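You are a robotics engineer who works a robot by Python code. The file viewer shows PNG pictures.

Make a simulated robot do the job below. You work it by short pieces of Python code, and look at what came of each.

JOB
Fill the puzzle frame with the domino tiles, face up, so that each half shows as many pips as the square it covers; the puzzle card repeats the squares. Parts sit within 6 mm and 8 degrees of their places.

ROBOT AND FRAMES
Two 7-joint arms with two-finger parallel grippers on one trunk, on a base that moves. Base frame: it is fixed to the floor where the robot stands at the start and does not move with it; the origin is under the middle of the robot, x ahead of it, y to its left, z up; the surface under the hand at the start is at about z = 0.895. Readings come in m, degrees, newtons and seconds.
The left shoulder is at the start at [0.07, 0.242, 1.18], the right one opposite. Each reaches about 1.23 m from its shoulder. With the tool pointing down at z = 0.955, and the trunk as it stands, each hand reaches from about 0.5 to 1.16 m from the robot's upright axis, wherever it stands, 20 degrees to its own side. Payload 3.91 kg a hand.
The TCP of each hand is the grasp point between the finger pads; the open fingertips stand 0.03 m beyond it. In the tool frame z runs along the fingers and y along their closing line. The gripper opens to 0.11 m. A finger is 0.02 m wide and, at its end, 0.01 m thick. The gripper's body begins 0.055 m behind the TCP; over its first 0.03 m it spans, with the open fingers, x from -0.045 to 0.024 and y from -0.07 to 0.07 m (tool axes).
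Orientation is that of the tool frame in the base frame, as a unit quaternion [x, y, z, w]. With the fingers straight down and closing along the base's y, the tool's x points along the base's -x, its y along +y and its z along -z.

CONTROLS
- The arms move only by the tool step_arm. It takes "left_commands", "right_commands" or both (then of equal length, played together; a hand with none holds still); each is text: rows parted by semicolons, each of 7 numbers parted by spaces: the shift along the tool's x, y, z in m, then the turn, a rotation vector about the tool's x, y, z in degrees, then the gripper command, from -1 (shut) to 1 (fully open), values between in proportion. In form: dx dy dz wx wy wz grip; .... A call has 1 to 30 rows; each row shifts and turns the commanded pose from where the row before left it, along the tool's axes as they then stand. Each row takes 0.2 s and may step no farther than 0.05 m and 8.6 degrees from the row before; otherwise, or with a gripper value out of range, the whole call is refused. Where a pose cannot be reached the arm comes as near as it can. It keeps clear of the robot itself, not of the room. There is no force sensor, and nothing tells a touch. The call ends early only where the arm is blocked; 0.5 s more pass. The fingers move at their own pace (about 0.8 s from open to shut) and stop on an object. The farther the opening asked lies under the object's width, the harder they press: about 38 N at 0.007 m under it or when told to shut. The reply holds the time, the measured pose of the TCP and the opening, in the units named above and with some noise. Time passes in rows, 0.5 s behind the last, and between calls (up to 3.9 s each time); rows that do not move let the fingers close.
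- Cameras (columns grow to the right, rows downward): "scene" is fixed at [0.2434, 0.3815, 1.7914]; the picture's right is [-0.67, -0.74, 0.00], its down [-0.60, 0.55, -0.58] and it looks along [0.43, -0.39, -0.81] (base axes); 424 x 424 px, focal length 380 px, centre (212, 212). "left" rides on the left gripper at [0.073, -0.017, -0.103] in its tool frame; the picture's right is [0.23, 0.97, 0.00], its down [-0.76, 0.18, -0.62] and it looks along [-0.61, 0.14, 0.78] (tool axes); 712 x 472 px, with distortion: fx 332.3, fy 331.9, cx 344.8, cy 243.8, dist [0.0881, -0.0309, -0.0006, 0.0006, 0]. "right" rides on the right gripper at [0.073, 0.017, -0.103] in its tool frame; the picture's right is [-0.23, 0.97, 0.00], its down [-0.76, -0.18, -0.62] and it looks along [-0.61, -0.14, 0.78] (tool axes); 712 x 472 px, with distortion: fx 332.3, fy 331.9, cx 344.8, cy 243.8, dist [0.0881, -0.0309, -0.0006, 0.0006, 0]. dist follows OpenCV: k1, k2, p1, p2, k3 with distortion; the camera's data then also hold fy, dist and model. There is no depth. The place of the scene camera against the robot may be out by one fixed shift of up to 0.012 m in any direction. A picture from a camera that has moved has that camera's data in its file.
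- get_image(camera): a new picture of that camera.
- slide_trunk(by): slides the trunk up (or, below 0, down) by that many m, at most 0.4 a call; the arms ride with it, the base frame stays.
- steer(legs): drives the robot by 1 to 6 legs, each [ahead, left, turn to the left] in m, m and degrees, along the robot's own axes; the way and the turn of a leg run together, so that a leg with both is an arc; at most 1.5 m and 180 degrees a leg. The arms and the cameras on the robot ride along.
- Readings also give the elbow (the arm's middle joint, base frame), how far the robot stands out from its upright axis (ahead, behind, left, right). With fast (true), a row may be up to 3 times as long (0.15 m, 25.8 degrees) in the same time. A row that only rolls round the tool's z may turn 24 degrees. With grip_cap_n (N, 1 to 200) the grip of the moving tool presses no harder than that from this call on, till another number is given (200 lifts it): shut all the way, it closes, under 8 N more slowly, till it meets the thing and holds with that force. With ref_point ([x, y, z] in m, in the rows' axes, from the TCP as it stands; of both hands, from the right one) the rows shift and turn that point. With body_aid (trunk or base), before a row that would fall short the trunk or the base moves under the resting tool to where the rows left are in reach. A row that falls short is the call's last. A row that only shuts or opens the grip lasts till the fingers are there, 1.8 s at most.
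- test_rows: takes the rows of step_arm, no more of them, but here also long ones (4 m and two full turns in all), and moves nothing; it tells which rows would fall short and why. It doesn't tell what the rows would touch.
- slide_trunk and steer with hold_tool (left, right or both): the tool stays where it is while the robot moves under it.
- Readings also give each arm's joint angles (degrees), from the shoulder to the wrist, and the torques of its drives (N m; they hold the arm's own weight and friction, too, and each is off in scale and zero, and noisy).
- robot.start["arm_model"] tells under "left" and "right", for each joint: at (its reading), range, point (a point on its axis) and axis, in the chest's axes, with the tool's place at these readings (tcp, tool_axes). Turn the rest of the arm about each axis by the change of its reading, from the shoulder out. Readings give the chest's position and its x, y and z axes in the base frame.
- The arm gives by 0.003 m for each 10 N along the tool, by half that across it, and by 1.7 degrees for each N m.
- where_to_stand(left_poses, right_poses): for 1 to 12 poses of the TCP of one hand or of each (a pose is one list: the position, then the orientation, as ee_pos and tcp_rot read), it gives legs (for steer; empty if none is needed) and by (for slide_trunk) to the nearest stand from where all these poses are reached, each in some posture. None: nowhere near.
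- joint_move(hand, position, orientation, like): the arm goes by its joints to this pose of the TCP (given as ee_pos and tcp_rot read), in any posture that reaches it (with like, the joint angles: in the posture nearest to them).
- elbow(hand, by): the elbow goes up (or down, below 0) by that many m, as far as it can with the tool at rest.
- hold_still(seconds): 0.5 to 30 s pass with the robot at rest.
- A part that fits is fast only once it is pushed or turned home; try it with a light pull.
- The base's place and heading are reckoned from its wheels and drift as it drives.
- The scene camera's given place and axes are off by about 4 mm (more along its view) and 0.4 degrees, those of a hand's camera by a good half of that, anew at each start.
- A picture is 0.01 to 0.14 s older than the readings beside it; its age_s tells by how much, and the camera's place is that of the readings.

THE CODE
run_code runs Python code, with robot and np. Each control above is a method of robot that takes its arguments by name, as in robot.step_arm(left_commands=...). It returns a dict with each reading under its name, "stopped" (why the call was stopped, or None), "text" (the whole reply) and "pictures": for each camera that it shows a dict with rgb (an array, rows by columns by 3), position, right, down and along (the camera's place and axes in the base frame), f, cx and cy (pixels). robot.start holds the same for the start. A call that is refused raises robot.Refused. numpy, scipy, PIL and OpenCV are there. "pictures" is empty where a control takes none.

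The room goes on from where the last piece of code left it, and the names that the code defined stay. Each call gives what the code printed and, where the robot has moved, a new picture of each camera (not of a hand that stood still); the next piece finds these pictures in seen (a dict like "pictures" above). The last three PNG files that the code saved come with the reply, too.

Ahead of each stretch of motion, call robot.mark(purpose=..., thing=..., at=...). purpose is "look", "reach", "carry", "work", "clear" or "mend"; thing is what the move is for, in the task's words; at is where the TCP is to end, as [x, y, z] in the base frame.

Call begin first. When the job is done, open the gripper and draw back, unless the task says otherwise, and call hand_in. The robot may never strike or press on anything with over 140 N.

Request:
begin()

```text
The code runs in /workdir/runs/start0.
time: 0.0
left_ee_pos: [0.854, 0.2763, 1.2374]
left_tcp_rot: [0.0, 1.0, 0.001, -0.001]
left_opening: 0.1101
left_joint angles: [93.1, 41.1, -66.4, 85.9, 90.2, -115.4, 45.3]
left_joint torques: [44.08, -1.85, 19.64, 2.14, 0.08, -0.02, -0.02]
left_elbow: [0.4979, 0.5753, 1.2187]
right_ee_pos: [0.5052, -0.3963, 1.1862]
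right_tcp_rot: [0.0, 1.0, 0.0, -0.002]
right_opening: 0.1099
right_joint angles: [72.6, 75.4, -42.8, 132.0, 107.7, -115.0, 58.7]
right_joint torques: [15.64, 9.15, 13.88, -4.2, 0.2, 0.08, -0.01]
right_elbow: [0.2296, -0.7592, 1.1564]
trunk travel left (down, up): [-0.625, 0.315]
robot x, y, heading: [0.0001, 0.0001, -0.3]
stands out: [0.92, 0.27, 0.667, 0.853]
chest position: [0.0101, -0.0019, 1.1794]
chest axes: [[1.0, 0.0, -0.0086], [0.0, 1.0, 0.0014], [0.0086, -0.0014, 1.0]]
at 0 s; pictures: scene, right, left
```

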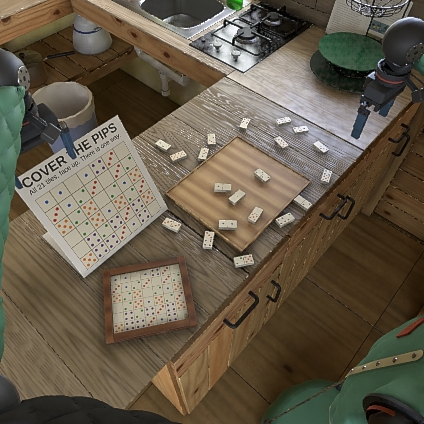

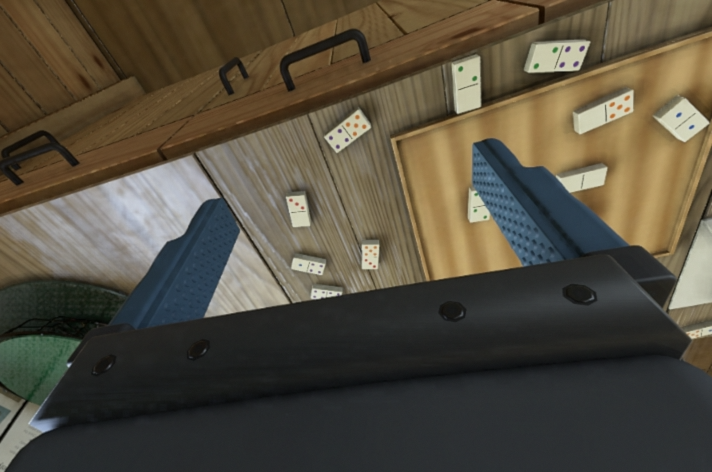

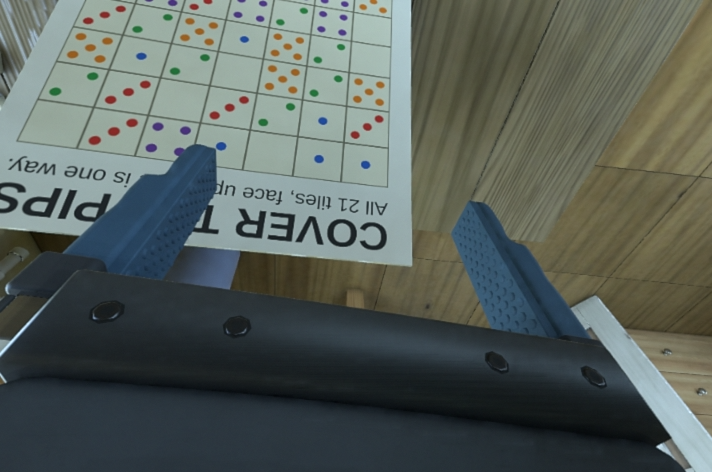

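```python
import cv2, json
from PIL import Image
print(robot.start.keys())
for k,v in robot.start['pictures'].items():
    print(k, {a:(b if a!='rgb' else b.shape) for a,b in v.items()})
print(robot.start['arm_model'])
print(robot.start['text'])
P0=robot.start['pictures']
im=Image.fromarray(P0['scene']['rgb'])
im.resize((1272,1272),Image.LANCZOS).save('s0.png')
```

```text
dict_keys(['stopped', 'text', 'time', 'left_ee_pos', 'left_tcp_rot', 'left_opening', 'left_joint angles', 'left_joint torques', 'left_elbow', 'right_ee_pos', 'right_tcp_rot', 'right_opening', 'right_joint angles', 'right_joint torques', 'right_elbow', 'trunk travel left (down, up)', 'robot x, y, heading', 'stands out', 'chest position', 'chest axes', 'pictures', 'arm_model'])
scene {'position': array([0.2434, 0.3815, 1.7914]), 'right': array([-0.6723, -0.7403,  0.    ]), 'down': array([-0.6023,  0.547 , -0.5814]), 'along': array([ 0.4304, -0.3908, -0.8136]), 'f': 379.9, 'cx': 212.0, 'cy': 212.0, 'age_s': 0.071, 'rgb': (424, 424, 3)}
right {'position': array([ 0.4296, -0.3809,  1.2881]), 'right': array([2.265e-01, 9.740e-01, 6.000e-04]), 'down': array([ 0.7631, -0.1779,  0.6214]), 'along': array([ 0.6054, -0.1403, -0.7836]), 'f': 332.3, 'cx': 344.8, 'cy': 243.8, 'fy': 331.9, 'dist': array([ 0.0881, -0.0309, -0.0006,  0.0006,  0.    ]), 'model': 'radial', 'age_s': 0.036, 'rgb': (472, 712, 3)}
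left {'position': array([0.7803, 0.2597, 1.3404]), 'right': array([-2.280e-01,  9.737e-01,  5.000e-04]), 'down': array([0.7628, 0.1783, 0.6216]), 'along': array([ 0.6051,  0.142 , -0.7834]), 'f': 332.3, 'cx': 344.8, 'cy': 243.8, 'fy': 331.9, 'dist': array([ 0.0881, -0.0309, -0.0006,  0.0006,  0.    ]), 'model': 'radial', 'age_s': 0.032, 'rgb': (472, 712, 3)}
{'left': {'at': [93.08, 41.05, -66.41, 85.88, 90.24, -115.4, 45.3], 'range': [[-66.0, 170.0], [-23.0, 147.0], [-147.0, 147.0], [2.0, 144.0], [-164.0, 164.0], [-115.0, 115.0], [-172.0, 172.0]], 'point': [[0.0599, 0.1575, 0.001], [0.0599, 0.2441, 0.0009], [0.182, 0.3507, 0.0084], [0.4883, 0.5737, 0.0421], [0.615, 0.4974, 0.1129], [0.8283, 0.2796, 0.2623], [0.8292, 0.2795, 0.2073]], 'axis': [[0.0, -1.0, 0.0014], [-0.0623, 0.0014, 0.9981], [-0.7527, -0.6568, -0.0461], [0.3194, -0.303, -0.8979], [-0.6284, 0.6415, -0.44], [-0.7106, -0.7035, -0.0107], [-0.0163, 0.0012, 0.9999]], 'slides': [False, False, False, False, False, False, False], 'tcp': [0.8314, 0.2794, 0.0723], 'tool_axes': [[-0.9999, -0.0001, -0.0163], [0.0, 1.0, -0.0012], [0.0163, -0.0012, -0.9999]]}, 'right': {'at': [72.64, 75.44, -42.75, 132.01, 107.73, -114.99, 58.67], 'range': [[-66.0, 170.0], [-23.0, 147.0], [-147.0, 147.0], [2.0, 144.0], [-164.0, 164.0], [-115.0, 115.0], [-172.0, 172.0]], 'point': [[0.0599, -0.1543, 0.0015], [0.0599, -0.2409, 0.0016], [0.0989, -0.3979, -0.01], [0.2212, -0.758, -0.0182], [0.323, -0.6567, 0.061], [0.4807, -0.3935, 0.2063], [0.4815, -0.3937, 0.1514]], 'axis': [[0.0, -1.0, 0.0014], [-0.2902, -0.0013, -0.957], [0.2406, -0.968, -0.0716], [-0.4831, -0.1834, 0.8561], [0.4646, 0.7751, 0.4282], [0.854, -0.52, 0.0148], [0.0159, -0.0023, -0.9999]], 'slides': [False, False, False, False, False, False, False], 'tcp': [0.4837, -0.394, 0.0164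], 'tool_axes': [[-0.9999, 0.0, -0.0159], [0.0, 1.0, -0.0023], [0.0159, -0.0023, -0.9999]]}}
time: 0.0
left_ee_pos: [0.854, 0.2763, 1.2374]
left_tcp_rot: [0.0, 1.0, 0.001, -0.001]
left_opening: 0.1101
left_joint angles: [93.1, 41.1, -66.4, 85.9, 90.2, -115.4, 45.3]
left_joint torques: [44.08, -1.85, 19.64, 2.14, 0.08, -0.02, -0.02]
left_elbow: [0.4979, 0.5753, 1.2187]
right_ee_pos: [0.5052, -0.3963, 1.1862]
right_tcp_rot: [0.0, 1.0, 0.0, -0.002]
right_opening: 0.1099
right_joint angles: [72.6, 75.4, -42.8, 132.0, 107.7, -115.0, 58.7]
right_joint torques: [15.64, 9.15, 13.88, -4.2, 0.2, 0.08, -0.01]
right_elbow: [0.2296, -0.7592, 1.1564]
trunk travel left (down, up): [-0.625, 0.315]
robot x, y, heading: [0.0001, 0.0001, -0.3]
stands out: [0.92, 0.27, 0.667, 0.853]
chest position: [0.0101, -0.0019, 1.1794]
chest axes: [[1.0, 0.0, -0.0086], [0.0, 1.0, 0.0014], [0.0086, -0.0014, 1.0]]
at 0 s; pictures: s0.png
```

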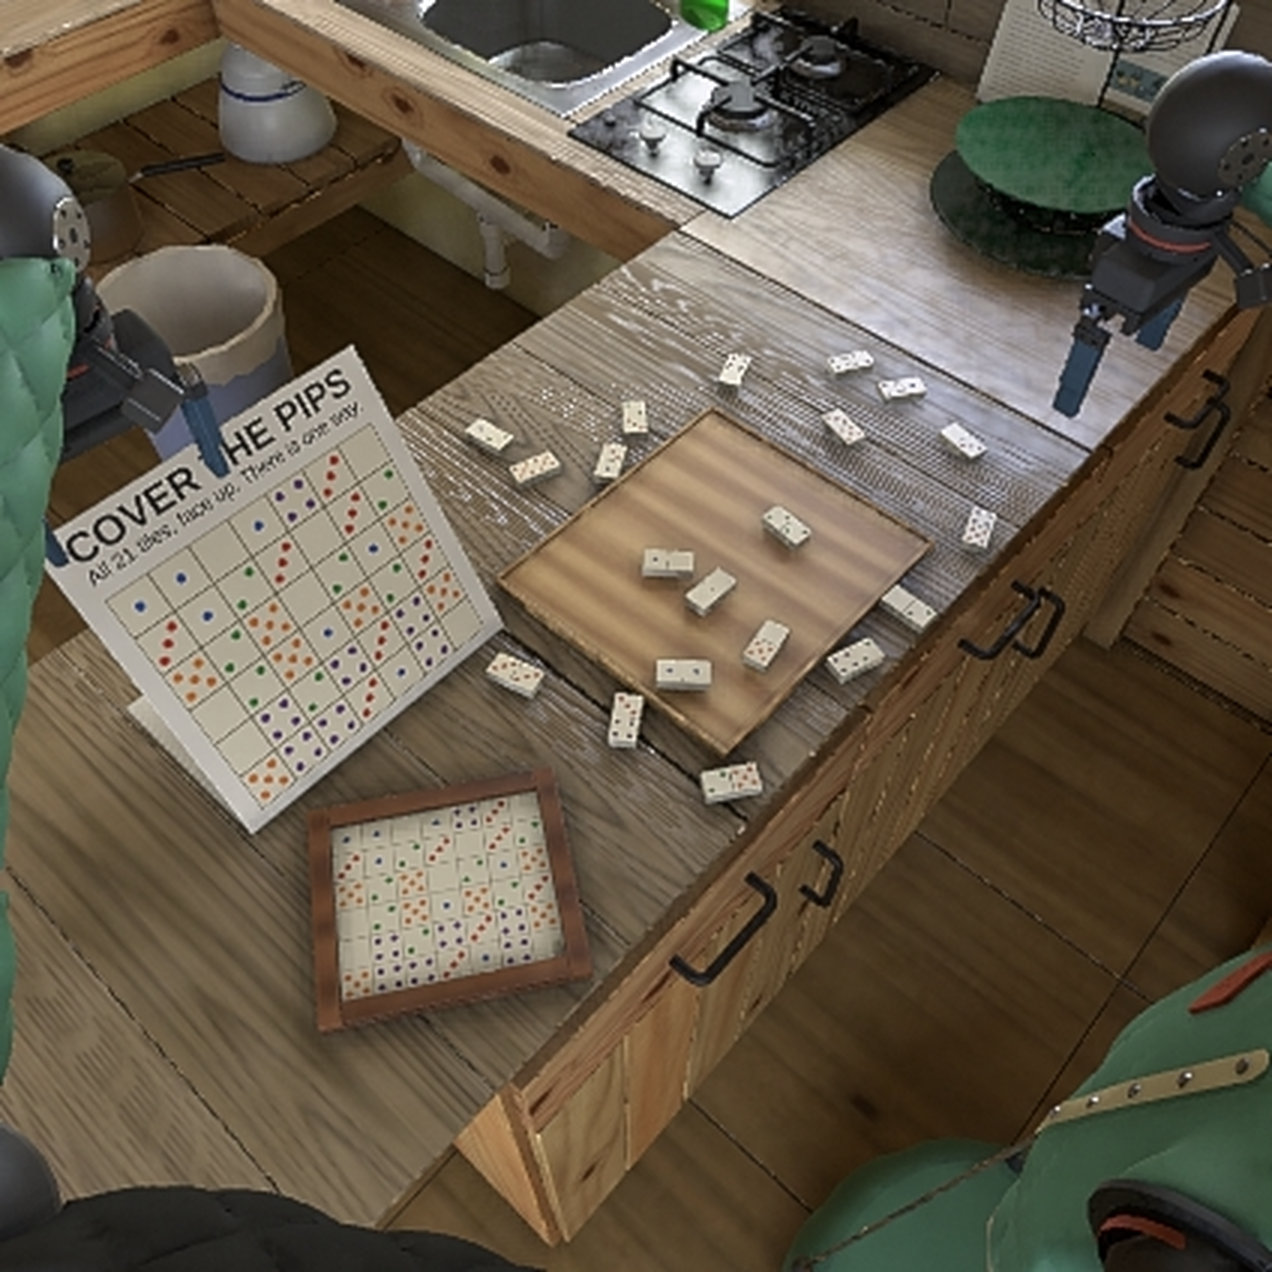

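```python
from scipy.spatial.transform import Rotation as Rot
def cam_R(c):
    R=np.array([c['right'],c['down'],c['along']],float)
    u,s,vt=np.linalg.svd(R); return u@vt
def Kd(c):
    K=np.array([[c['f'],0,c['cx']],[0,c.get('fy',c['f']),c['cy']],[0,0,1.]])
    return K,np.array(c.get('dist',np.zeros(5)),float)
def proj(c,P):
    P=np.asarray(P,float); sh=P.shape[:-1]
    Q=(P.reshape(-1,3)-c['position'])@cam_R(c).T
    K,d=Kd(c)
    z=np.maximum(Q[:,2],1e-6)
    x=Q[:,0]/z;y=Q[:,1]/z;r2=x*x+y*y
    k=1+d[0]*r2+d[1]*r2*r2+d[4]*r2**3
    xd=x*k+2*d[2]*x*y+d[3]*(r2+2*x*x); yd=y*k+d[2]*(r2+2*y*y)+2*d[3]*x*y
    uv=np.stack([K[0,0]*xd+K[0,2],K[1,1]*yd+K[1,2]],1)
    uv[(Q[:,2]<=0)|(r2>2.6)]=-1e4
    return uv.reshape(sh+(2,))
def ray(c,uv):
    K,d=Kd(c); uv=np.asarray(uv,float).reshape(-1,1,2)
    n=cv2.undistortPointsIter(uv,K,d,None,None,(cv2.TERM_CRITERIA_COUNT|cv2.TERM_CRITERIA_EPS,50,1e-9)).reshape(-1,2)
    D=np.c_[n,np.ones(len(n))]@cam_R(c)
    return D/np.linalg.norm(D,axis=1,keepdims=True)
def onz(c,uv,z):
    D=ray(c,uv); t=(z-c['position'][2])/D[:,2]
    return c['position']+D*t[:,None]
def ortho(c,x0,x1,y0,y1,z,res,rgb=None):
    # picture: up = +x, right = -y
    xs=np.arange(x1,x0,-res); ys=np.arange(y1,y0,-res)
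    X,Y=np.meshgrid(xs,ys,indexing='ij')
    uv=proj(c,np.stack([X,Y,np.full_like(X,z)],-1)).astype(np.float32)
    return cv2.remap(c['rgb'] if rgb is None else rgb,uv[...,0],uv[...,1],cv2.INTER_CUBIC)
def grid(img,x0,x1,y0,y1,res,step=0.05):
    img=np.ascontiguousarray(img)
    for x in np.arange(np.ceil(x0/step)*step,x1,step):
        r=int(round((x1-x)/res)); cv2.line(img,(0,r),(12,r),(255,255,0),1); cv2.putText(img,'%.2f'%x,(14,r+4),0,0.4,(255,255,0),1)
    for y in np.arange(np.ceil(y0/step)*step,y1,step):
        r=int(round((y1-y)/res)); cv2.line(img,(r,0),(r,12),(255,255,0),1); cv2.putText(img,'%.2f'%y,(r-16,24),0,0.4,(255,255,0),1)
    return img
def save(a,n): Image.fromarray(np.clip(a,0,255).astype(np.uint8)).save(n)
ims=[robot.get_image(camera='scene') for i in range(8)]
print(ims[0].keys(), ims[-1]['time'] if 'time' in ims[-1] else ims[-1]['text'])
S=[i['pictures']['scene'] for i in ims]
avg=np.mean([s['rgb'].astype(np.float32) for s in S],0)
print(np.std([s['rgb'].astype(np.float32) for s in S],0).mean())
SC0=dict(S[0]); SC0['rgb']=avg.astype(np.float32)
o=ortho(SC0,0.4,1.1,-0.55,0.5,0.905,0.0007)
save(grid(np.clip(o,0,255).astype(np.uint8),0.4,1.1,-0.55,0.5,0.0007),'o.png')
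o=ortho(P0['right'],0.4,1.1,-0.55,0.5,0.905,0.0007)
save(grid(o,0.4,1.1,-0.55,0.5,0.0007),'o2.png')
save(cv2.resize(avg[105:290,5:180],None,fx=6,fy=6,interpolation=cv2.INTER_CUBIC),'card.png')
```

```text
dict_keys(['stopped', 'text', 'taken', 'pictures']) taken
0.68931913
at 0 s; pictures: o.png, o2.png, card.png
```

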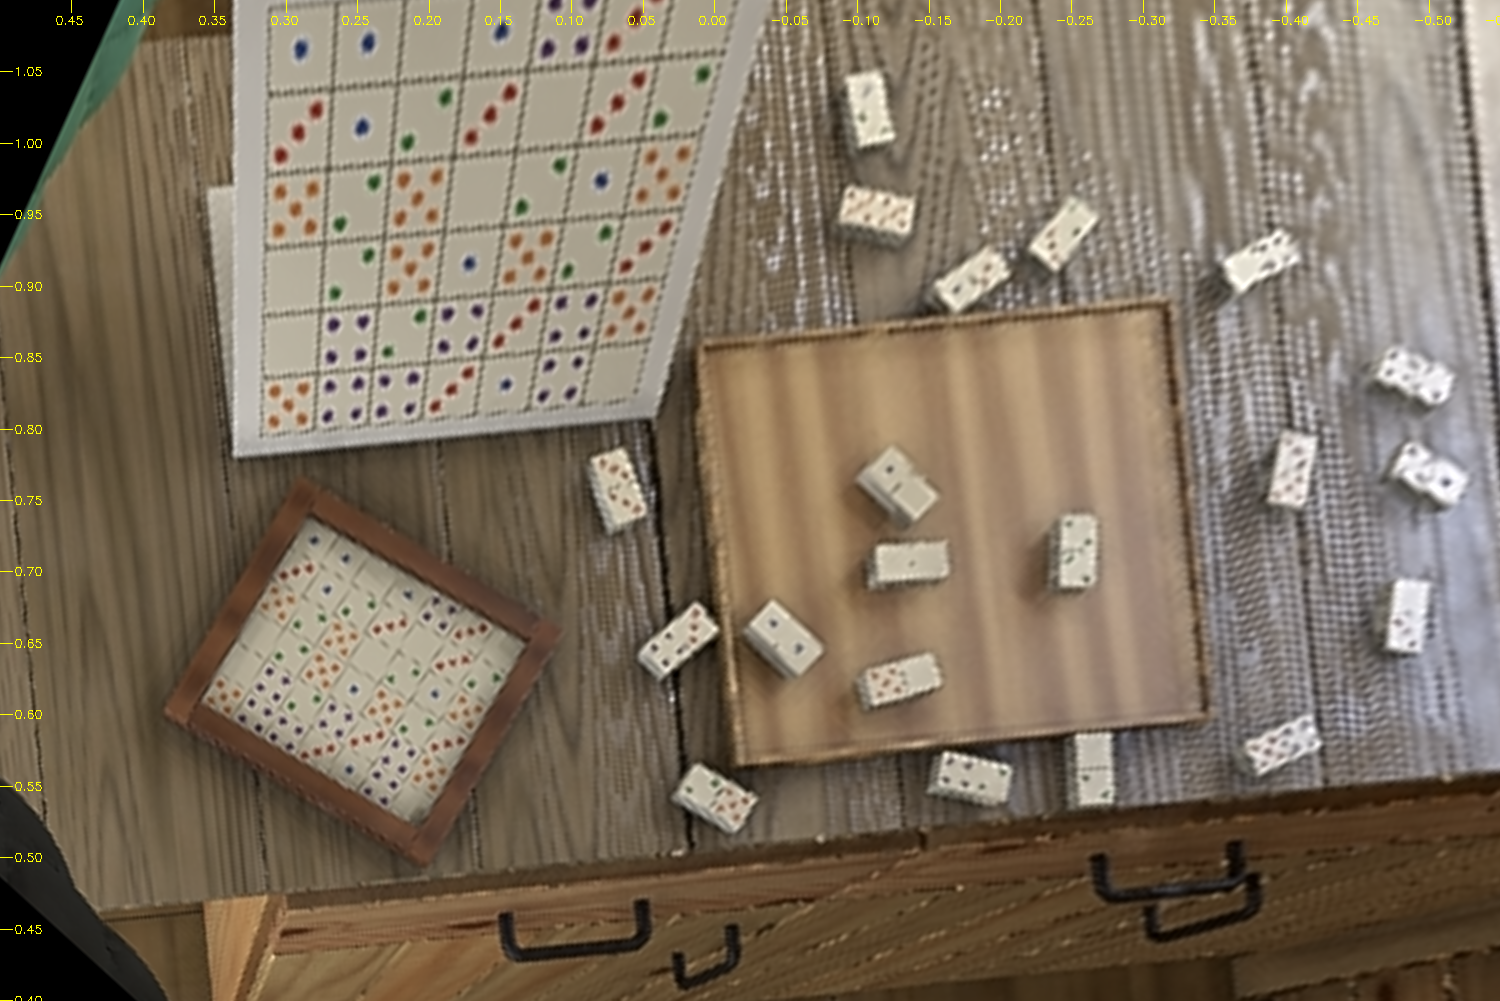

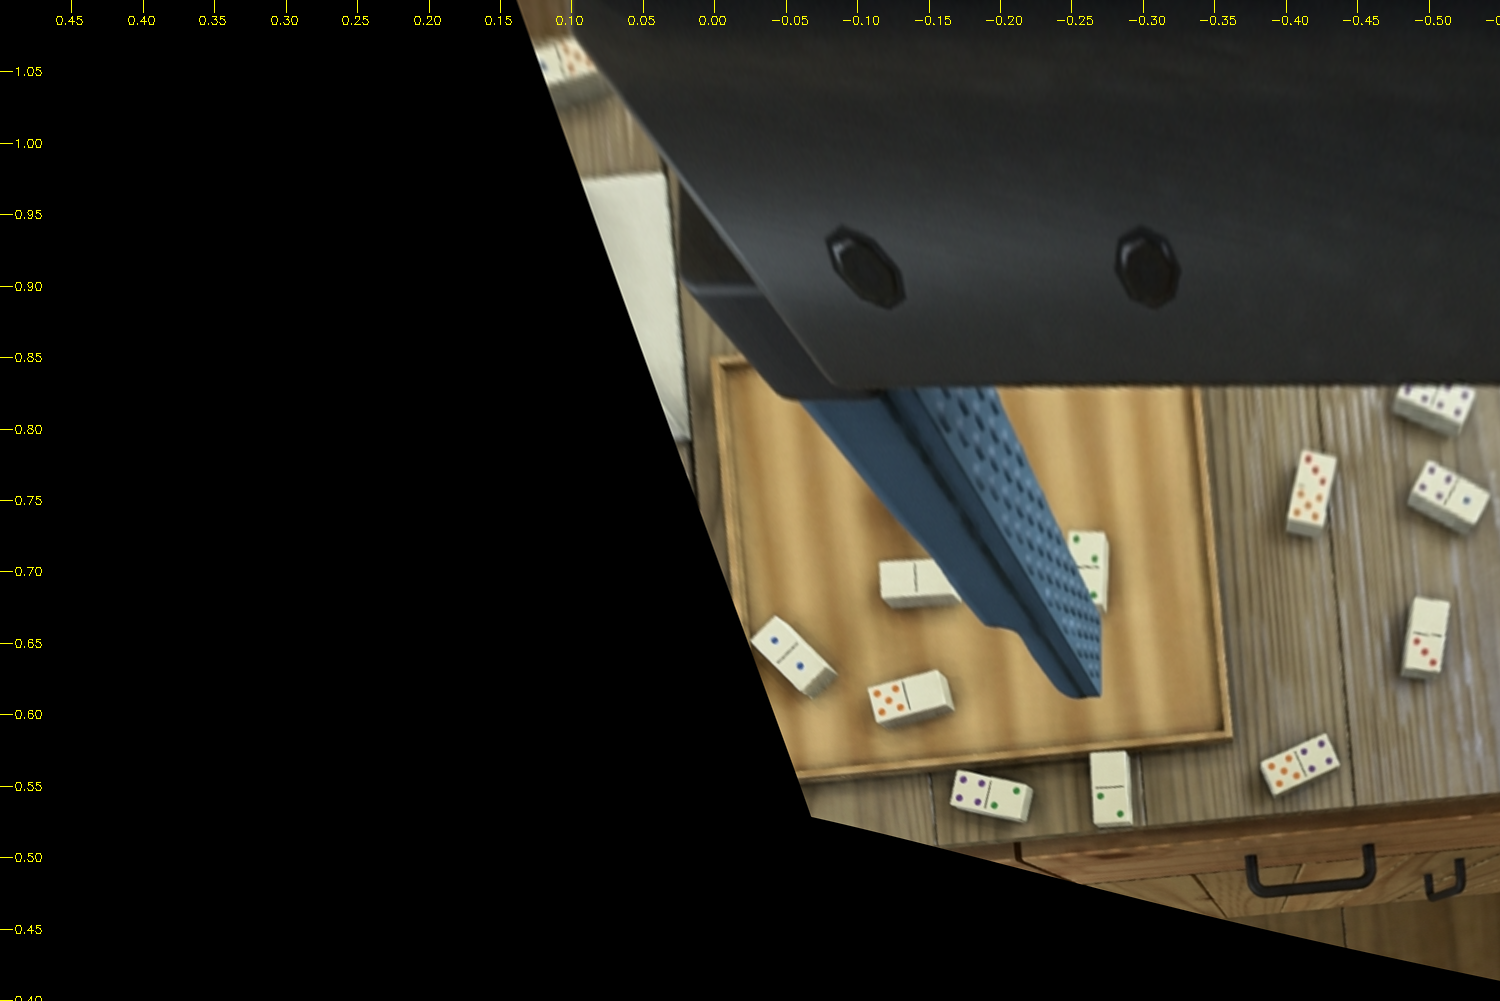

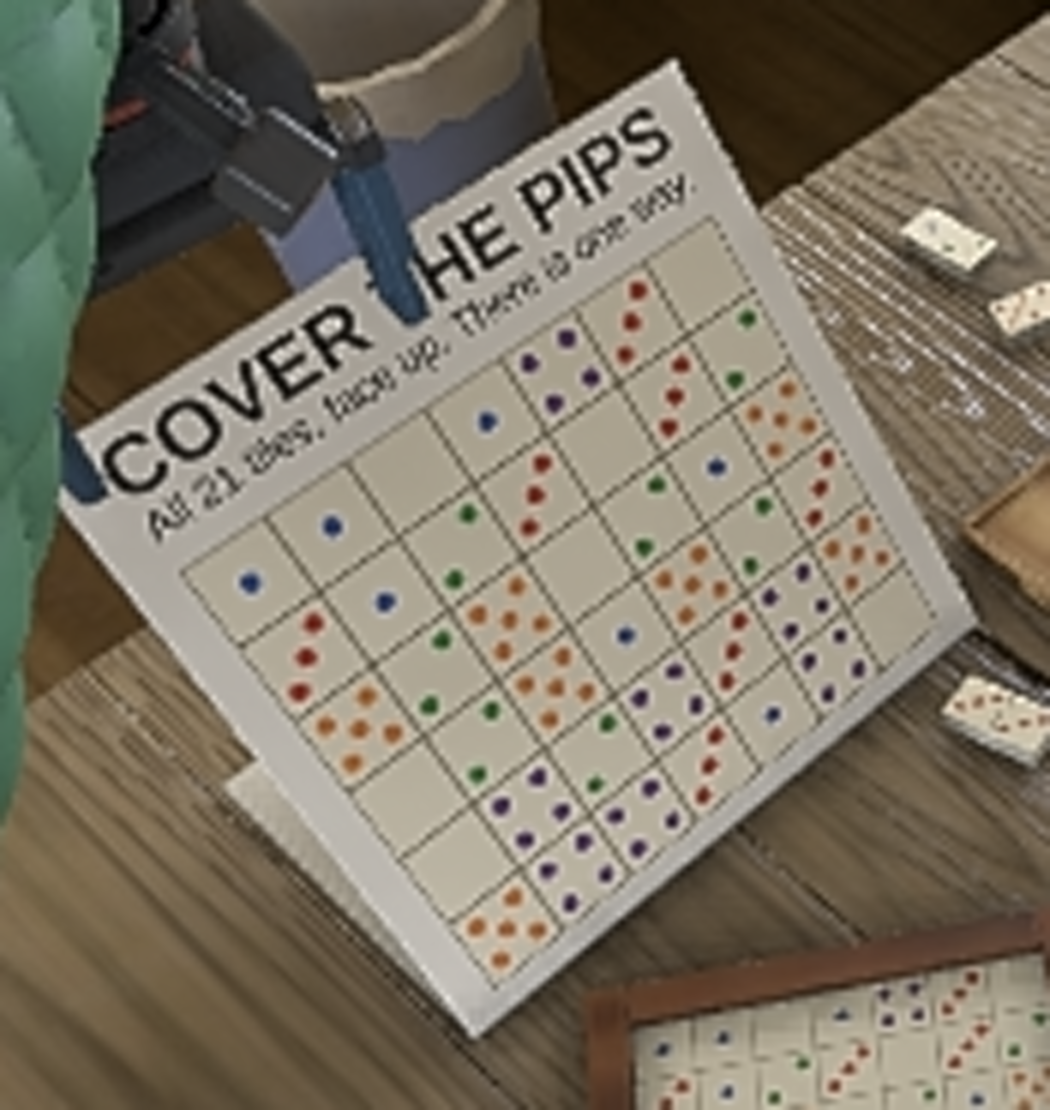

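```python
G=np.array([[1,1,0,1,4,3,0],[3,1,2,3,0,3,2],[5,2,5,0,2,1,5],[0,2,5,1,5,2,3],[0,4,2,4,3,4,5],[5,4,4,3,1,4,0]])
sols=[]
def rec(cov,used,cur):
    fr=[(r,c) for r in range(6) for c in range(7) if (r,c) not in cov]
    if not fr: sols.append(list(cur)); return
    r,c=fr[0]
    for q in ((r,c+1),(r+1,c)):
        if q[0]<6 and q[1]<7 and q not in cov:
            k=tuple(sorted((int(G[r,c]),int(G[q]))))
            if k not in used: rec(cov|{(r,c),q},used|{k},cur+[((r,c),q,k)])
rec(frozenset(),frozenset(),[])
print(len(sols))
SOL=sols[0]
L=np.full((6,7),'  ',dtype=object)
for a,b,k in SOL: L[a]=L[b]='%d%d'%k
print('\n'.join(' '.join(r) for r in L))
def avgpic(cam,n=4):
    ps=[robot.get_image(camera=cam)['pictures'][cam] for i in range(n)]
    c=dict(ps[-1]); c['rgb']=np.mean([p['rgb'].astype(np.float32) for p in ps],0)
    c['position']=np.mean([p['position'] for p in ps],0)
    for k in ('right','down','along'): c[k]=np.mean([p[k] for p in ps],0)
    print('pos sd',np.std([p['position'] for p in ps],0), np.std([p['along'] for p in ps],0))
    return c
R0=avgpic('right',6); L0=avgpic('left',6)
def crop(c,x0,y0,x1,y1,s):
    return cv2.resize(np.asarray(c['rgb'],np.float32)[y0:y1,x0:x1],None,fx=s,fy=s,interpolation=cv2.INTER_CUBIC)
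save(crop(R0,430,20,712,230,5),'a.png')
save(crop(R0,270,90,400,310,6),'b.png')
save(crop(SC0,95,245,205,350,10),'c.png')
```

```text
1
11 11 01 01 04 33 02
35 12 12 03 04 33 02
35 22 55 03 25 15 15
00 22 55 14 25 23 23
00 24 24 14 13 44 05
45 45 34 34 13 44 05
pos sd [5.55111512e-17 0.00000000e+00 0.00000000e+00] [0. 0. 0.]
pos sd [0. 0. 0.] [1.11022302e-16 0.00000000e+00 0.00000000e+00]
at 0 s; pictures: a.png, b.png, c.png
```

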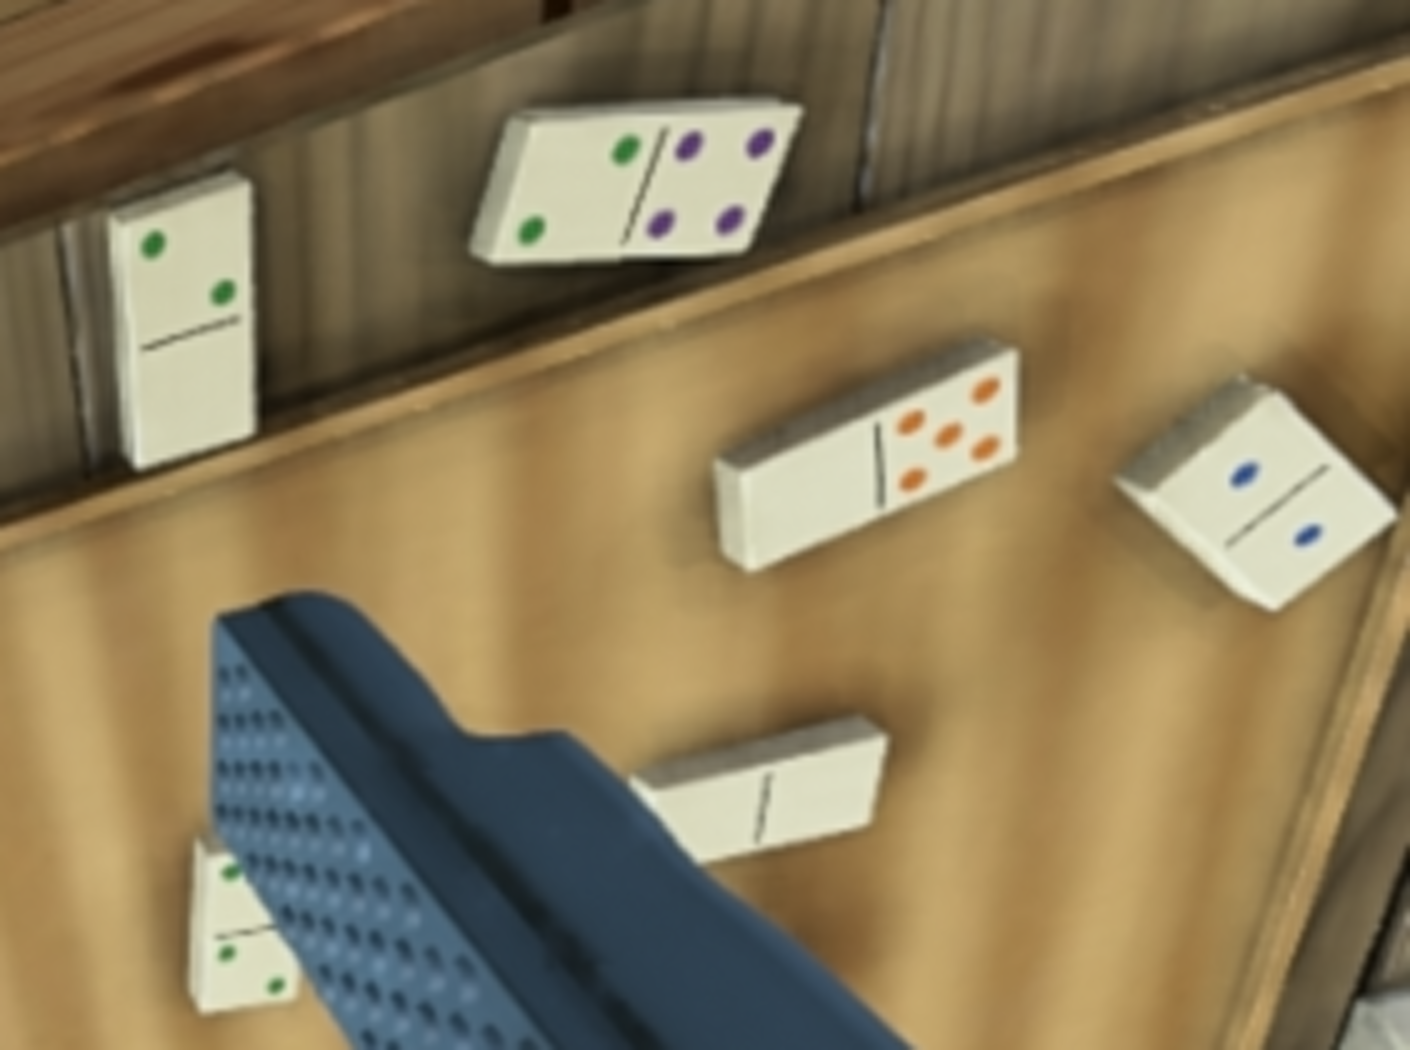

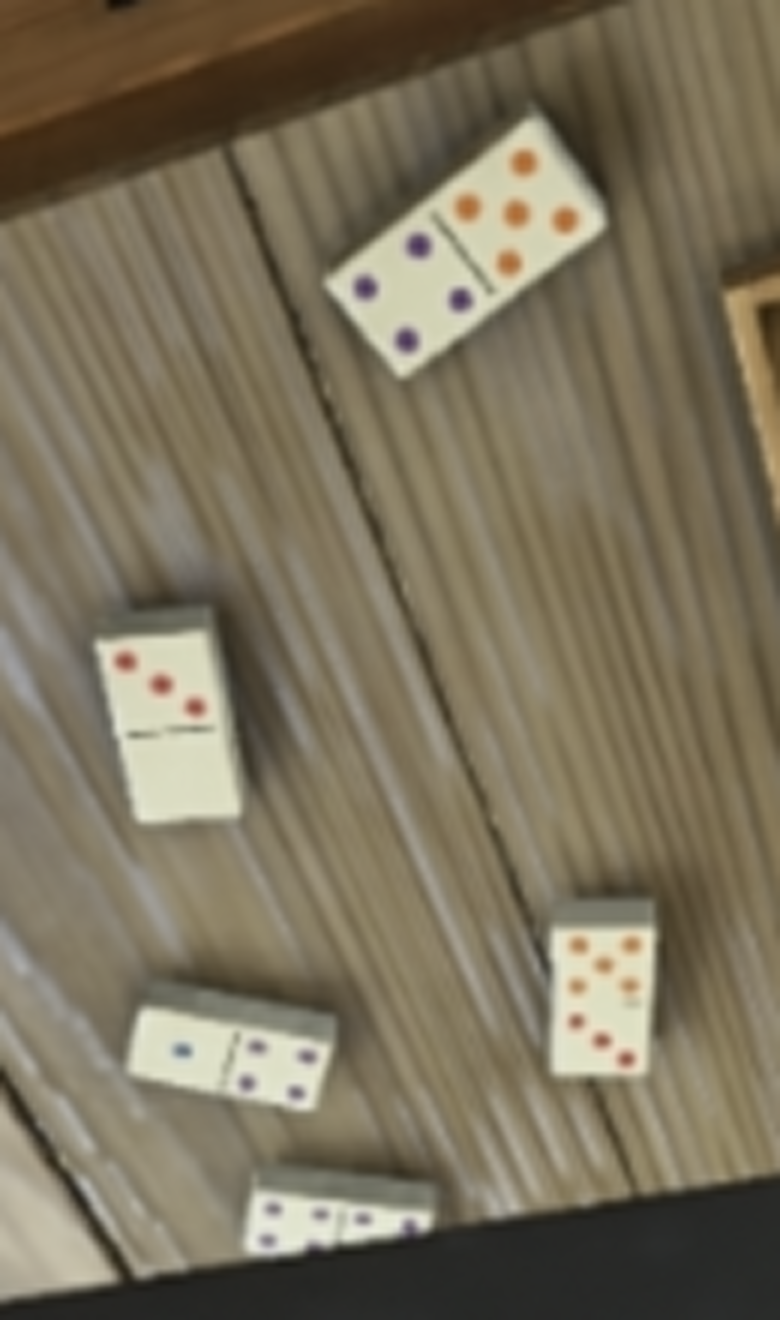

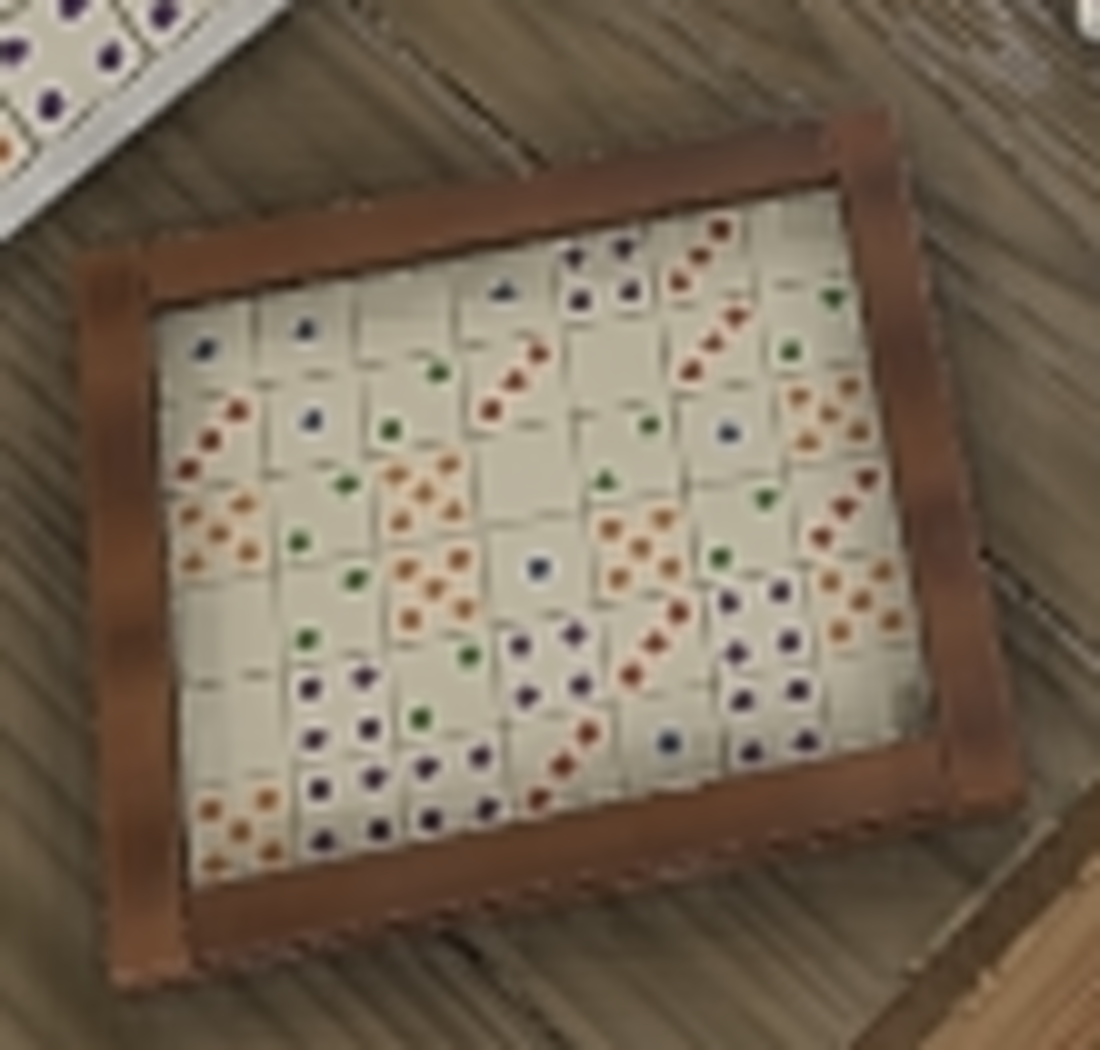

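```python
def tri(obs):
    A=np.zeros((3,3));b=np.zeros(3);Ds=[]
    for c,uv in obs:
        d=ray(c,uv)[0];M=np.eye(3)-np.outer(d,d);A+=M;b+=M@c['position'];Ds.append((c['position'],M))
    p=np.linalg.solve(A,b)
    return p,[round(float(np.linalg.norm(M@(p-o))),4) for o,M in Ds]
def uncrop(u,v,x0,y0,s): return np.array([(u+0.5)/s-0.5+x0,(v+0.5)/s-0.5+y0])
A=lambda u,v:uncrop(u,v,430,20,5); B=lambda u,v:uncrop(u,v,270,90,6)
# thickness
for t,b in [(A(751,572),A(720,545)),(A(887,737),A(866,716)),(B(551,926),B(556,903)),(B(655,925),B(654,900)),(B(334,1040),B(337,1016)),(B(143,1008),B(152,984))]:
    pb=onz(R0,b,0.895)[0]; d=ray(R0,t)[0]; o=R0['position']
    s=((pb-o)[:2]@d[:2])/(d[:2]@d[:2]); print(np.round(o+s*d-pb,4))
for z in (0.905,0.91):
    c=onz(R0,[B(324,284),B(536,111),B(609,222),B(402,380)],z); print(z,np.round(np.linalg.norm(c-np.roll(c,1,0),axis=1),4))
    c=onz(R0,[B(365,288),B(418,246),B(460,300),B(406,341),B(467,208),B(524,162),B(565,220),B(509,264),B(516,214)],z); print(np.round(np.linalg.norm(c[:,None]-c[None],axis=2)*1000,1))
# card
Sx=lambda u,v:uncrop(u,v,5,105,6)
print('card bottom',onz(SC0,[Sx(474,1038),Sx(978,626),Sx(226,786)],0.895))
print('top left',tri([(SC0,Sx(55,440)),(L0,(412,265))]))
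for s,l in [((250,583),(365,164)),((332,526),(319,159)),((487,421),(221,147)),((385,602),(322,121)),((631,321),(113,131)),((716,467),(141,56)),((625,635),(244,39))]:
    print(tri([(SC0,Sx(*s)),(L0,l)]))
```

```text
[ 0.0007 -0.0007  0.0146]
[ 0.0007 -0.0007  0.0099]
[-0.0002 -0.0016  0.0091]
[-0.     -0.0005  0.0099]
[-0.0001 -0.0003  0.0094]
[-0.0005 -0.001   0.0097]
0.905 [0.0243 0.0512 0.0247 0.0505]
[[ 0.  13.2 18.6 13.1 24.9 38.4 40.5 28.3 32.2]
 [13.2  0.  13.2 18.8 11.7 25.2 28.4 17.8 19.6]
 [18.6 13.2  0.  13.4 17.6 28.4 25.1 11.7 19.5]
 [13.1 18.8 13.4  0.  28.3 40.8 38.5 25.1 32.5]
 [24.9 11.7 17.6 28.3  0.  13.5 18.8 13.3  9.4]
 [38.4 25.2 28.4 40.8 13.5  0.  13.3 19.   9.6]
 [40.5 28.4 25.1 38.5 18.8 13.3  0.  13.3  9.4]
 [28.3 17.8 11.7 25.1 13.3 19.  13.3  0.   9.5]
 [32.2 19.6 19.5 32.5  9.4  9.6  9.4  9.5  0. ]]
0.91 [0.024  0.0505 0.0243 0.0498]
[[ 0.  13.  18.4 12.9 24.6 37.9 39.9 27.9 31.8]
 [13.   0.  13.  18.5 11.6 24.9 28.  17.6 19.3]
 [18.4 13.   0.  13.3 17.3 28.1 24.7 11.6 19.2]
 [12.9 18.5 13.3  0.  28.  40.3 38.  24.8 32. ]
 [24.6 11.6 17.3 28.   0.  13.3 18.5 13.2  9.2]
 [37.9 24.9 28.1 40.3 13.3  0.  13.1 18.8  9.4]
 [39.9 28.  24.7 38.  18.5 13.1  0.  13.2  9.3]
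 [27.9 17.6 11.6 24.8 13.2 18.8 13.2  0.   9.4]
 [31.8 19.3 19.2 32.   9.2  9.4  9.3  9.4  0. ]]
card bottom [[0.78642991 0.33621504 0.895     ]
 [0.81288684 0.03937645 0.895     ]
 [0.97492134 0.35396285 0.895     ]]
top left (array([0.91618653, 0.33778711, 1.17624028]), [0.0014, 0.0014])
(array([0.89351283, 0.30580368, 1.08738612]), [0.0036, 0.0036])
(array([0.89571483, 0.26852466, 1.09035716]), [0.0033, 0.0033])
(array([0.89880801, 0.19586772, 1.09682825]), [0.0033, 0.0033])
(array([0.87717516, 0.26644036, 1.05774053]), [0.0039, 0.0039])
(array([0.90018671, 0.12625327, 1.10475091]), [0.0025, 0.0025])
(array([0.86735722, 0.12075132, 1.03683243]), [0.0036, 0.0036])
(array([0.8440844 , 0.19017656, 1.00056812]), [0.0041, 0.0041])
at 0 s; pictures: none, as the robot has not moved
```

```python
from scipy.optimize import least_squares, minimize
from scipy import ndimage as ndi
TL,TW,TT=0.050,0.0245,0.0098
PA,PH=0.0066,0.0125   # pip offset, half centre
PIPS={0:[],1:[(0,0)],2:[(-1,-1),(1,1)],3:[(-1,-1),(0,0),(1,1)],4:[(-1,-1),(1,1),(-1,1),(1,-1)],5:[(-1,-1),(1,1),(-1,1),(1,-1),(0,0)]}
COL={1:(50,75,150),2:(45,120,55),3:(175,50,40),4:(85,50,120),5:(205,115,45)}
def Rz(a):
    a=np.radians(a);return np.array([[np.cos(a),-np.sin(a),0],[np.sin(a),np.cos(a),0],[0,0,1.]])
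def warp(c,p,R,hu,hv,res):
    us=np.arange(-hu,hu+res/2,res);vs=np.arange(hv,-hv-res/2,-res)
    U,V=np.meshgrid(us,vs)
    P=p+U[...,None]*R[:,0]+V[...,None]*R[:,1]
    uv=proj(c,P).astype(np.float32)
    return cv2.remap(np.asarray(c['rgb'],np.float32),uv[...,0],uv[...,1],cv2.INTER_CUBIC),U,V
# rough poses from the scene top view: name 'ab': +u axis points from half a to half b
def opx(u,v): return np.array([1.1-v*0.0007,0.5-u*0.0007])
rough={'12':((866,88),(872,128)),'55':((860,205),(897,213)),'13':((953,291),(988,266)),'23':((1076,217),(1051,248)),
'04':((1243,270),(1278,250)),'44':((1397,367),(1433,383)),'14':((1446,483),(1412,464)),'35':((1297,450),(1288,487)),
'03':((1411,597),(1405,634)),'45':((1300,735),(1266,753)),'02':((1093,750),(1095,787)),'24':((992,780),(953,773)),
'22':((1076,531),(1076,568)),'01':((914,494),(886,469)),'00':((892,561),(929,558)),'05':((920,672),(883,681)),
'11':((773,623),(799,649)),'33':((612,470),(624,506)),'34':((694,626),(664,650)),'25':((700,786),(733,805))}
TRAY={'22','01','00','05','11'}
def fit_blob(c,p,th,z):
    # fit bright rectangle of known size
    def cost(q):
        w,U,V=warp(c,np.array([q[0],q[1],z]),Rz(q[2]*1000),0.031,0.018,0.001)
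        g=w.max(2)
        m=1/(1+np.exp((np.abs(U)-TL/2)/0.0008))/(1+np.exp((np.abs(V)-TW/2)/0.0008))
        return -np.corrcoef(g.ravel(),m.ravel())[0,1]
    r=minimize(cost,[p[0],p[1],th/1000],method='Nelder-Mead',options=dict(xatol=2e-5,fatol=1e-5,initial_simplex=np.array([p[0],p[1],th/1000])+np.r_[np.zeros((1,3)),np.diag([.002,.002,.004])]))
    return np.array([r.x[0],r.x[1],z]),r.x[2]*1000,-r.fun
TS={}
rows=[]
for k,(a,b) in rough.items():
    a=opx(*a);b=opx(*b);p=(a+b)/2;th=np.degrees(np.arctan2(*(b-a)[::-1]))
    TS[k]=fit_blob(SC0,p,th,0.905)
    w,_,_=warp(SC0,TS[k][0],Rz(TS[k][1]),0.034,0.022,0.00025)
    w=np.clip(w,0,255).astype(np.uint8).copy();cv2.putText(w,k,(3,20),0,0.7,(255,255,0),2);rows.append(w)
    print(k,np.round(TS[k][0],4),round(TS[k][1],1),round(TS[k][2],2))
save(np.vstack([np.hstack(rows[i:i+5]) for i in range(0,20,5)]),'a.png')
save(crop(R0,640,200,712,380,6),'b.png')
```

```text
12 [ 1.0247 -0.1085  0.905 ] -168.3 0.93
55 [ 0.9531 -0.114   0.905 ] -101.4 0.93
13 [ 0.9051 -0.1805  0.905 ] -55.1 0.9
23 [ 0.9379 -0.2448  0.905 ] 140.2 0.88
04 [ 0.9182 -0.3822  0.905 ] -62.3 0.87
44 [ 0.8378 -0.4912  0.905 ] -113.9 0.83
14 [ 0.769  -0.5019  0.905 ] 61.1 0.82
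35 [ 0.7714 -0.4051  0.905 ] 168.7 0.9
03 [ 0.6701 -0.4859  0.905 ] 173.7 0.88
45 [ 0.5795 -0.3984  0.905 ] 114.1 0.86
02 [ 0.5616 -0.2662  0.905 ] -177.5 0.89
24 [ 0.5567 -0.1817  0.905 ] 77.9 0.85
22 [ 0.715  -0.2548  0.905 ] 178.0 0.81
01 [ 0.7621 -0.1321  0.905 ] 43.8 0.82
00 [ 0.7074 -0.1382  0.905 ] -86.0 0.92
05 [ 0.6253 -0.1315  0.905 ] 106.4 0.84
11 [ 0.6546 -0.0504  0.905 ] -134.2 0.87
33 [0.7594 0.067  0.905 ] -160.8 0.85
34 [0.6525 0.0246 0.905 ] 129.9 0.85
25 [ 0.5427 -0.0012  0.905 ] -120.1 0.83
at 0 s; pictures: a.png, b.png
```

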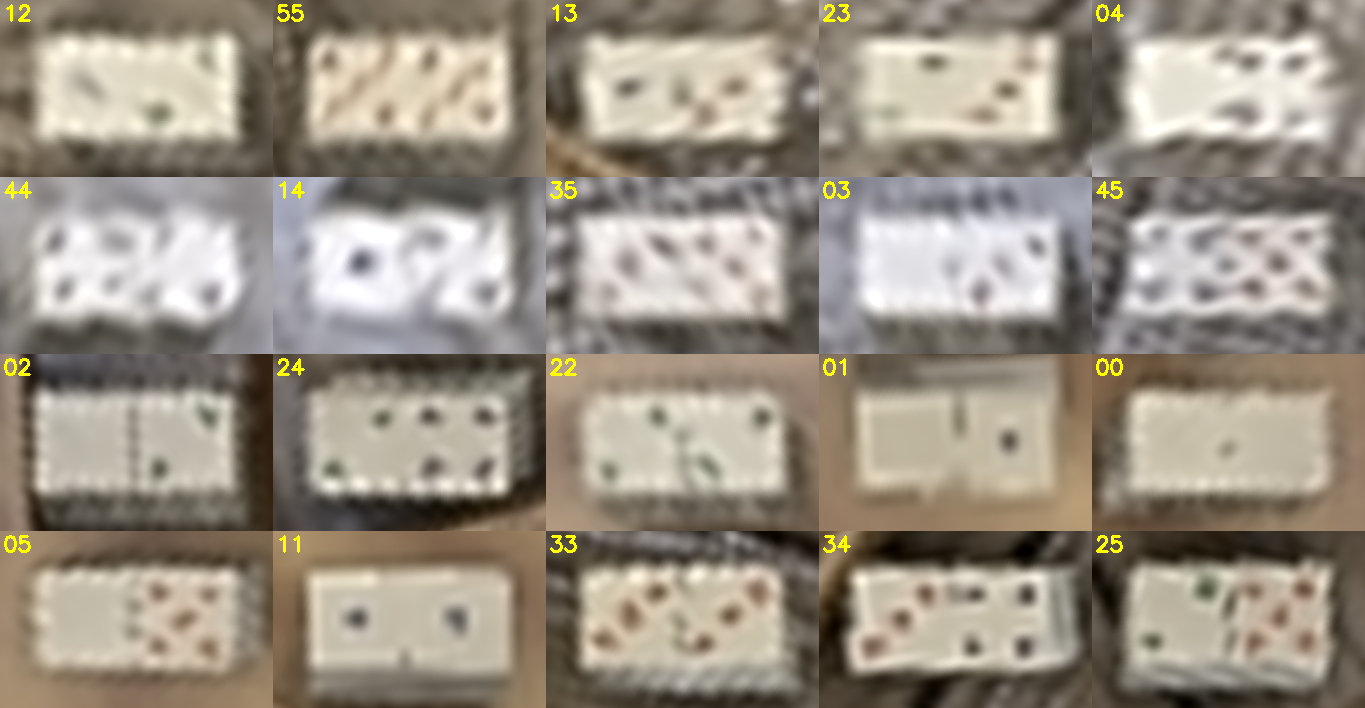

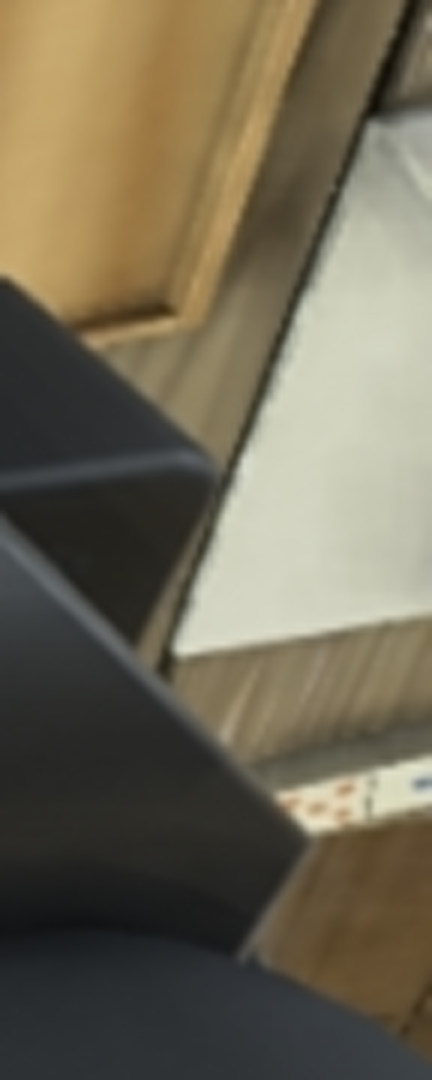

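```python
def tile_pips(k):
    out=[]
    for h,n in ((-1,int(k[0])),(1,int(k[1]))):
        for a,b in PIPS[n]: out.append((h*PH+a*PA,b*PA,n))
    return out
def pip_centroid(w,U,V,u0,v0,n,rad=0.0042,rp=0.0024):
    # returns centre of a coloured pip close to (u0,v0) in a rectified picture
    ch=w[...,2] if n in(2,3,5) else (w[...,1] if n==4 else w[...,0])
    if n==2: ch=(w[...,0]+w[...,2])/2
    if n==3: ch=(w[...,1]+w[...,2])/2
    u,v=u0,v0
    for it in range(4):
        d=np.hypot(U-u,V-v); m=d<rad
        if m.sum()<10: return None
        ring=(d>rad*0.8)&(d<rad*1.05)
        bg=np.median(ch[ring]); lo=np.percentile(ch[m],8)
        if bg-lo<0.22*bg or bg<60: return None
        wt=np.clip((bg-ch)/(bg-lo)-0.25,0,0.5)*m
        u,v=(wt*U).sum()/wt.sum(),(wt*V).sum()/wt.sum()
    res=abs(U[0,1]-U[0,0]); area=(wt/0.5).sum()*res*res; r=np.sqrt(area/np.pi)
    if not 0.65*rp<r<1.35*rp: return None
    if np.percentile(ch[ring],8)<bg-0.45*(bg-lo): return None
    col=w[np.hypot(U-u,V-v)<0.0012].mean(0)
    good={1:col[2]>col[0]+10,2:col[1]>col[0]+8 and col[1]>col[2],3:col[0]>col[1]+25,4:col[2]>col[1]+3 and col[0]>col[1],5:col[0]>col[2]+40}[n]
    if not good: return None
    return u,v,r
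def coarse(c,k,p,R,su=0.012,sth=(-8,-4,0,4,8)):
    # template match of the top face
    res=0.0005;best=None
    us=np.arange(-0.028,0.028+res/2,res);vs=np.arange(0.015,-0.015-res/2,-res);U,V=np.meshgrid(us,vs)
    T=np.zeros(U.shape+(3,),np.float32)+np.array([125,110,85],np.float32)
    T[(abs(U)<TL/2)&(abs(V)<TW/2)]=(215,215,185)
    T[(abs(U)<0.0005)&(abs(V)<0.01)]=60
    for a,b,n in tile_pips(k): T[np.hypot(U-a,V-b)<0.0024]=COL[n]
    T=cv2.GaussianBlur(T,(0,0),1)
    for d in sth:
        R2=R@Rz(d); w,U2,V2=warp(c,p,R2,0.028+su,0.015+su,res)
        m=cv2.matchTemplate(w,T,cv2.TM_CCOEFF_NORMED); i,j=np.unravel_index(m.argmax(),m.shape)
        q=p+R2[:,0]*(U2[0,j]+0.028)+R2[:,1]*(V2[i,0]-0.015)
        if best is None or m.max()>best[0]: best=(float(m.max()),q,R2)
    return best
TR={}
rows=[]
for k in ['45','03','35','14','02','24','05','11','00']:
    p,th,_=TS[k]; p=p+np.array([-0.014,-0.013,0])
    s,p,R=coarse(R0,k,p,Rz(th))
    w,U,V=warp(R0,p,R,0.034,0.022,0.00025)
    f=[(a,b,pip_centroid(w,U,V,a,b,n)) for a,b,n in tile_pips(k)]
    f=[(a,b,q) for a,b,q in f if q]
    print(k,round(s,2),np.round(p-TS[k][0],4),round(np.degrees(np.arctan2(R[1,0],R[0,0])),1),[np.round(np.array(q)*1000,1).tolist() for a,b,q in f])
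    TR[k]=(p,R)
    w=np.clip(w,0,255).astype(np.uint8).copy();rows.append(w)
save(np.vstack([np.hstack(rows[i:i+3]) for i in range(0,9,3)]),'a.png')
```

```text
45 0.95 [-0.0137 -0.0112  0.    ] 114.1 [[-19.4, -6.5, 2.4], [-6.1, 6.7, 2.3], [-19.3, 6.6, 2.3], [-6.0, -6.5, 2.3], [5.7, -6.5, 2.3], [18.8, 6.9, 2.3], [5.6, 6.7, 2.4], [18.9, -6.4, 2.4], [12.3, 0.2, 2.4]]
03 0.93 [-0.014 -0.013  0.   ] 173.7 [[5.6, -6.8, 2.3], [12.3, -0.5, 2.4], [19.0, 6.0, 2.4]]
35 0.88 [-0.013  -0.0132  0.    ] 168.7 [[-19.5, -6.7, 2.4], [-12.9, -0.3, 2.4], [-6.2, 6.2, 2.3], [5.3, -7.0, 2.4], [18.8, 5.8, 2.4], [5.6, 6.1, 2.4], [18.5, -7.1, 2.4], [12.2, -0.5, 2.4]]
14 0.93 [-0.0131 -0.0135  0.    ] 61.1 [[-12.4, -0.1, 2.4], [5.9, -6.9, 2.4], [19.0, 6.6, 2.4], [19.1, -6.7, 2.4]]
02 0.87 [-0.0126 -0.0109  0.    ] -177.5 [[5.7, -7.4, 2.3], [18.7, 5.9, 2.3]]
24 0.9 [-0.0128 -0.0097  0.    ] 77.9 [[-18.8, -6.9, 2.4], [-5.7, 6.3, 2.3], [6.1, -6.9, 2.4], [19.3, 6.3, 2.3], [6.0, 6.4, 2.3], [19.2, -6.8, 2.4]]
05 0.89 [-0.0124 -0.0026  0.    ] 106.4 [[5.8, -7.2, 2.4], [19.5, 5.8, 2.4], [6.2, 6.3, 2.4], [19.1, -7.5, 2.4], [12.6, -0.6, 2.4]]
11 0.82 [-0.0113 -0.0016  0.    ] -134.2 [[-13.3, -0.8, 2.3], [11.9, -1.1, 2.4]]
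00 0.73 [-0.012  -0.0025  0.    ] -90.0 []
at 0 s; pictures: a.png
```

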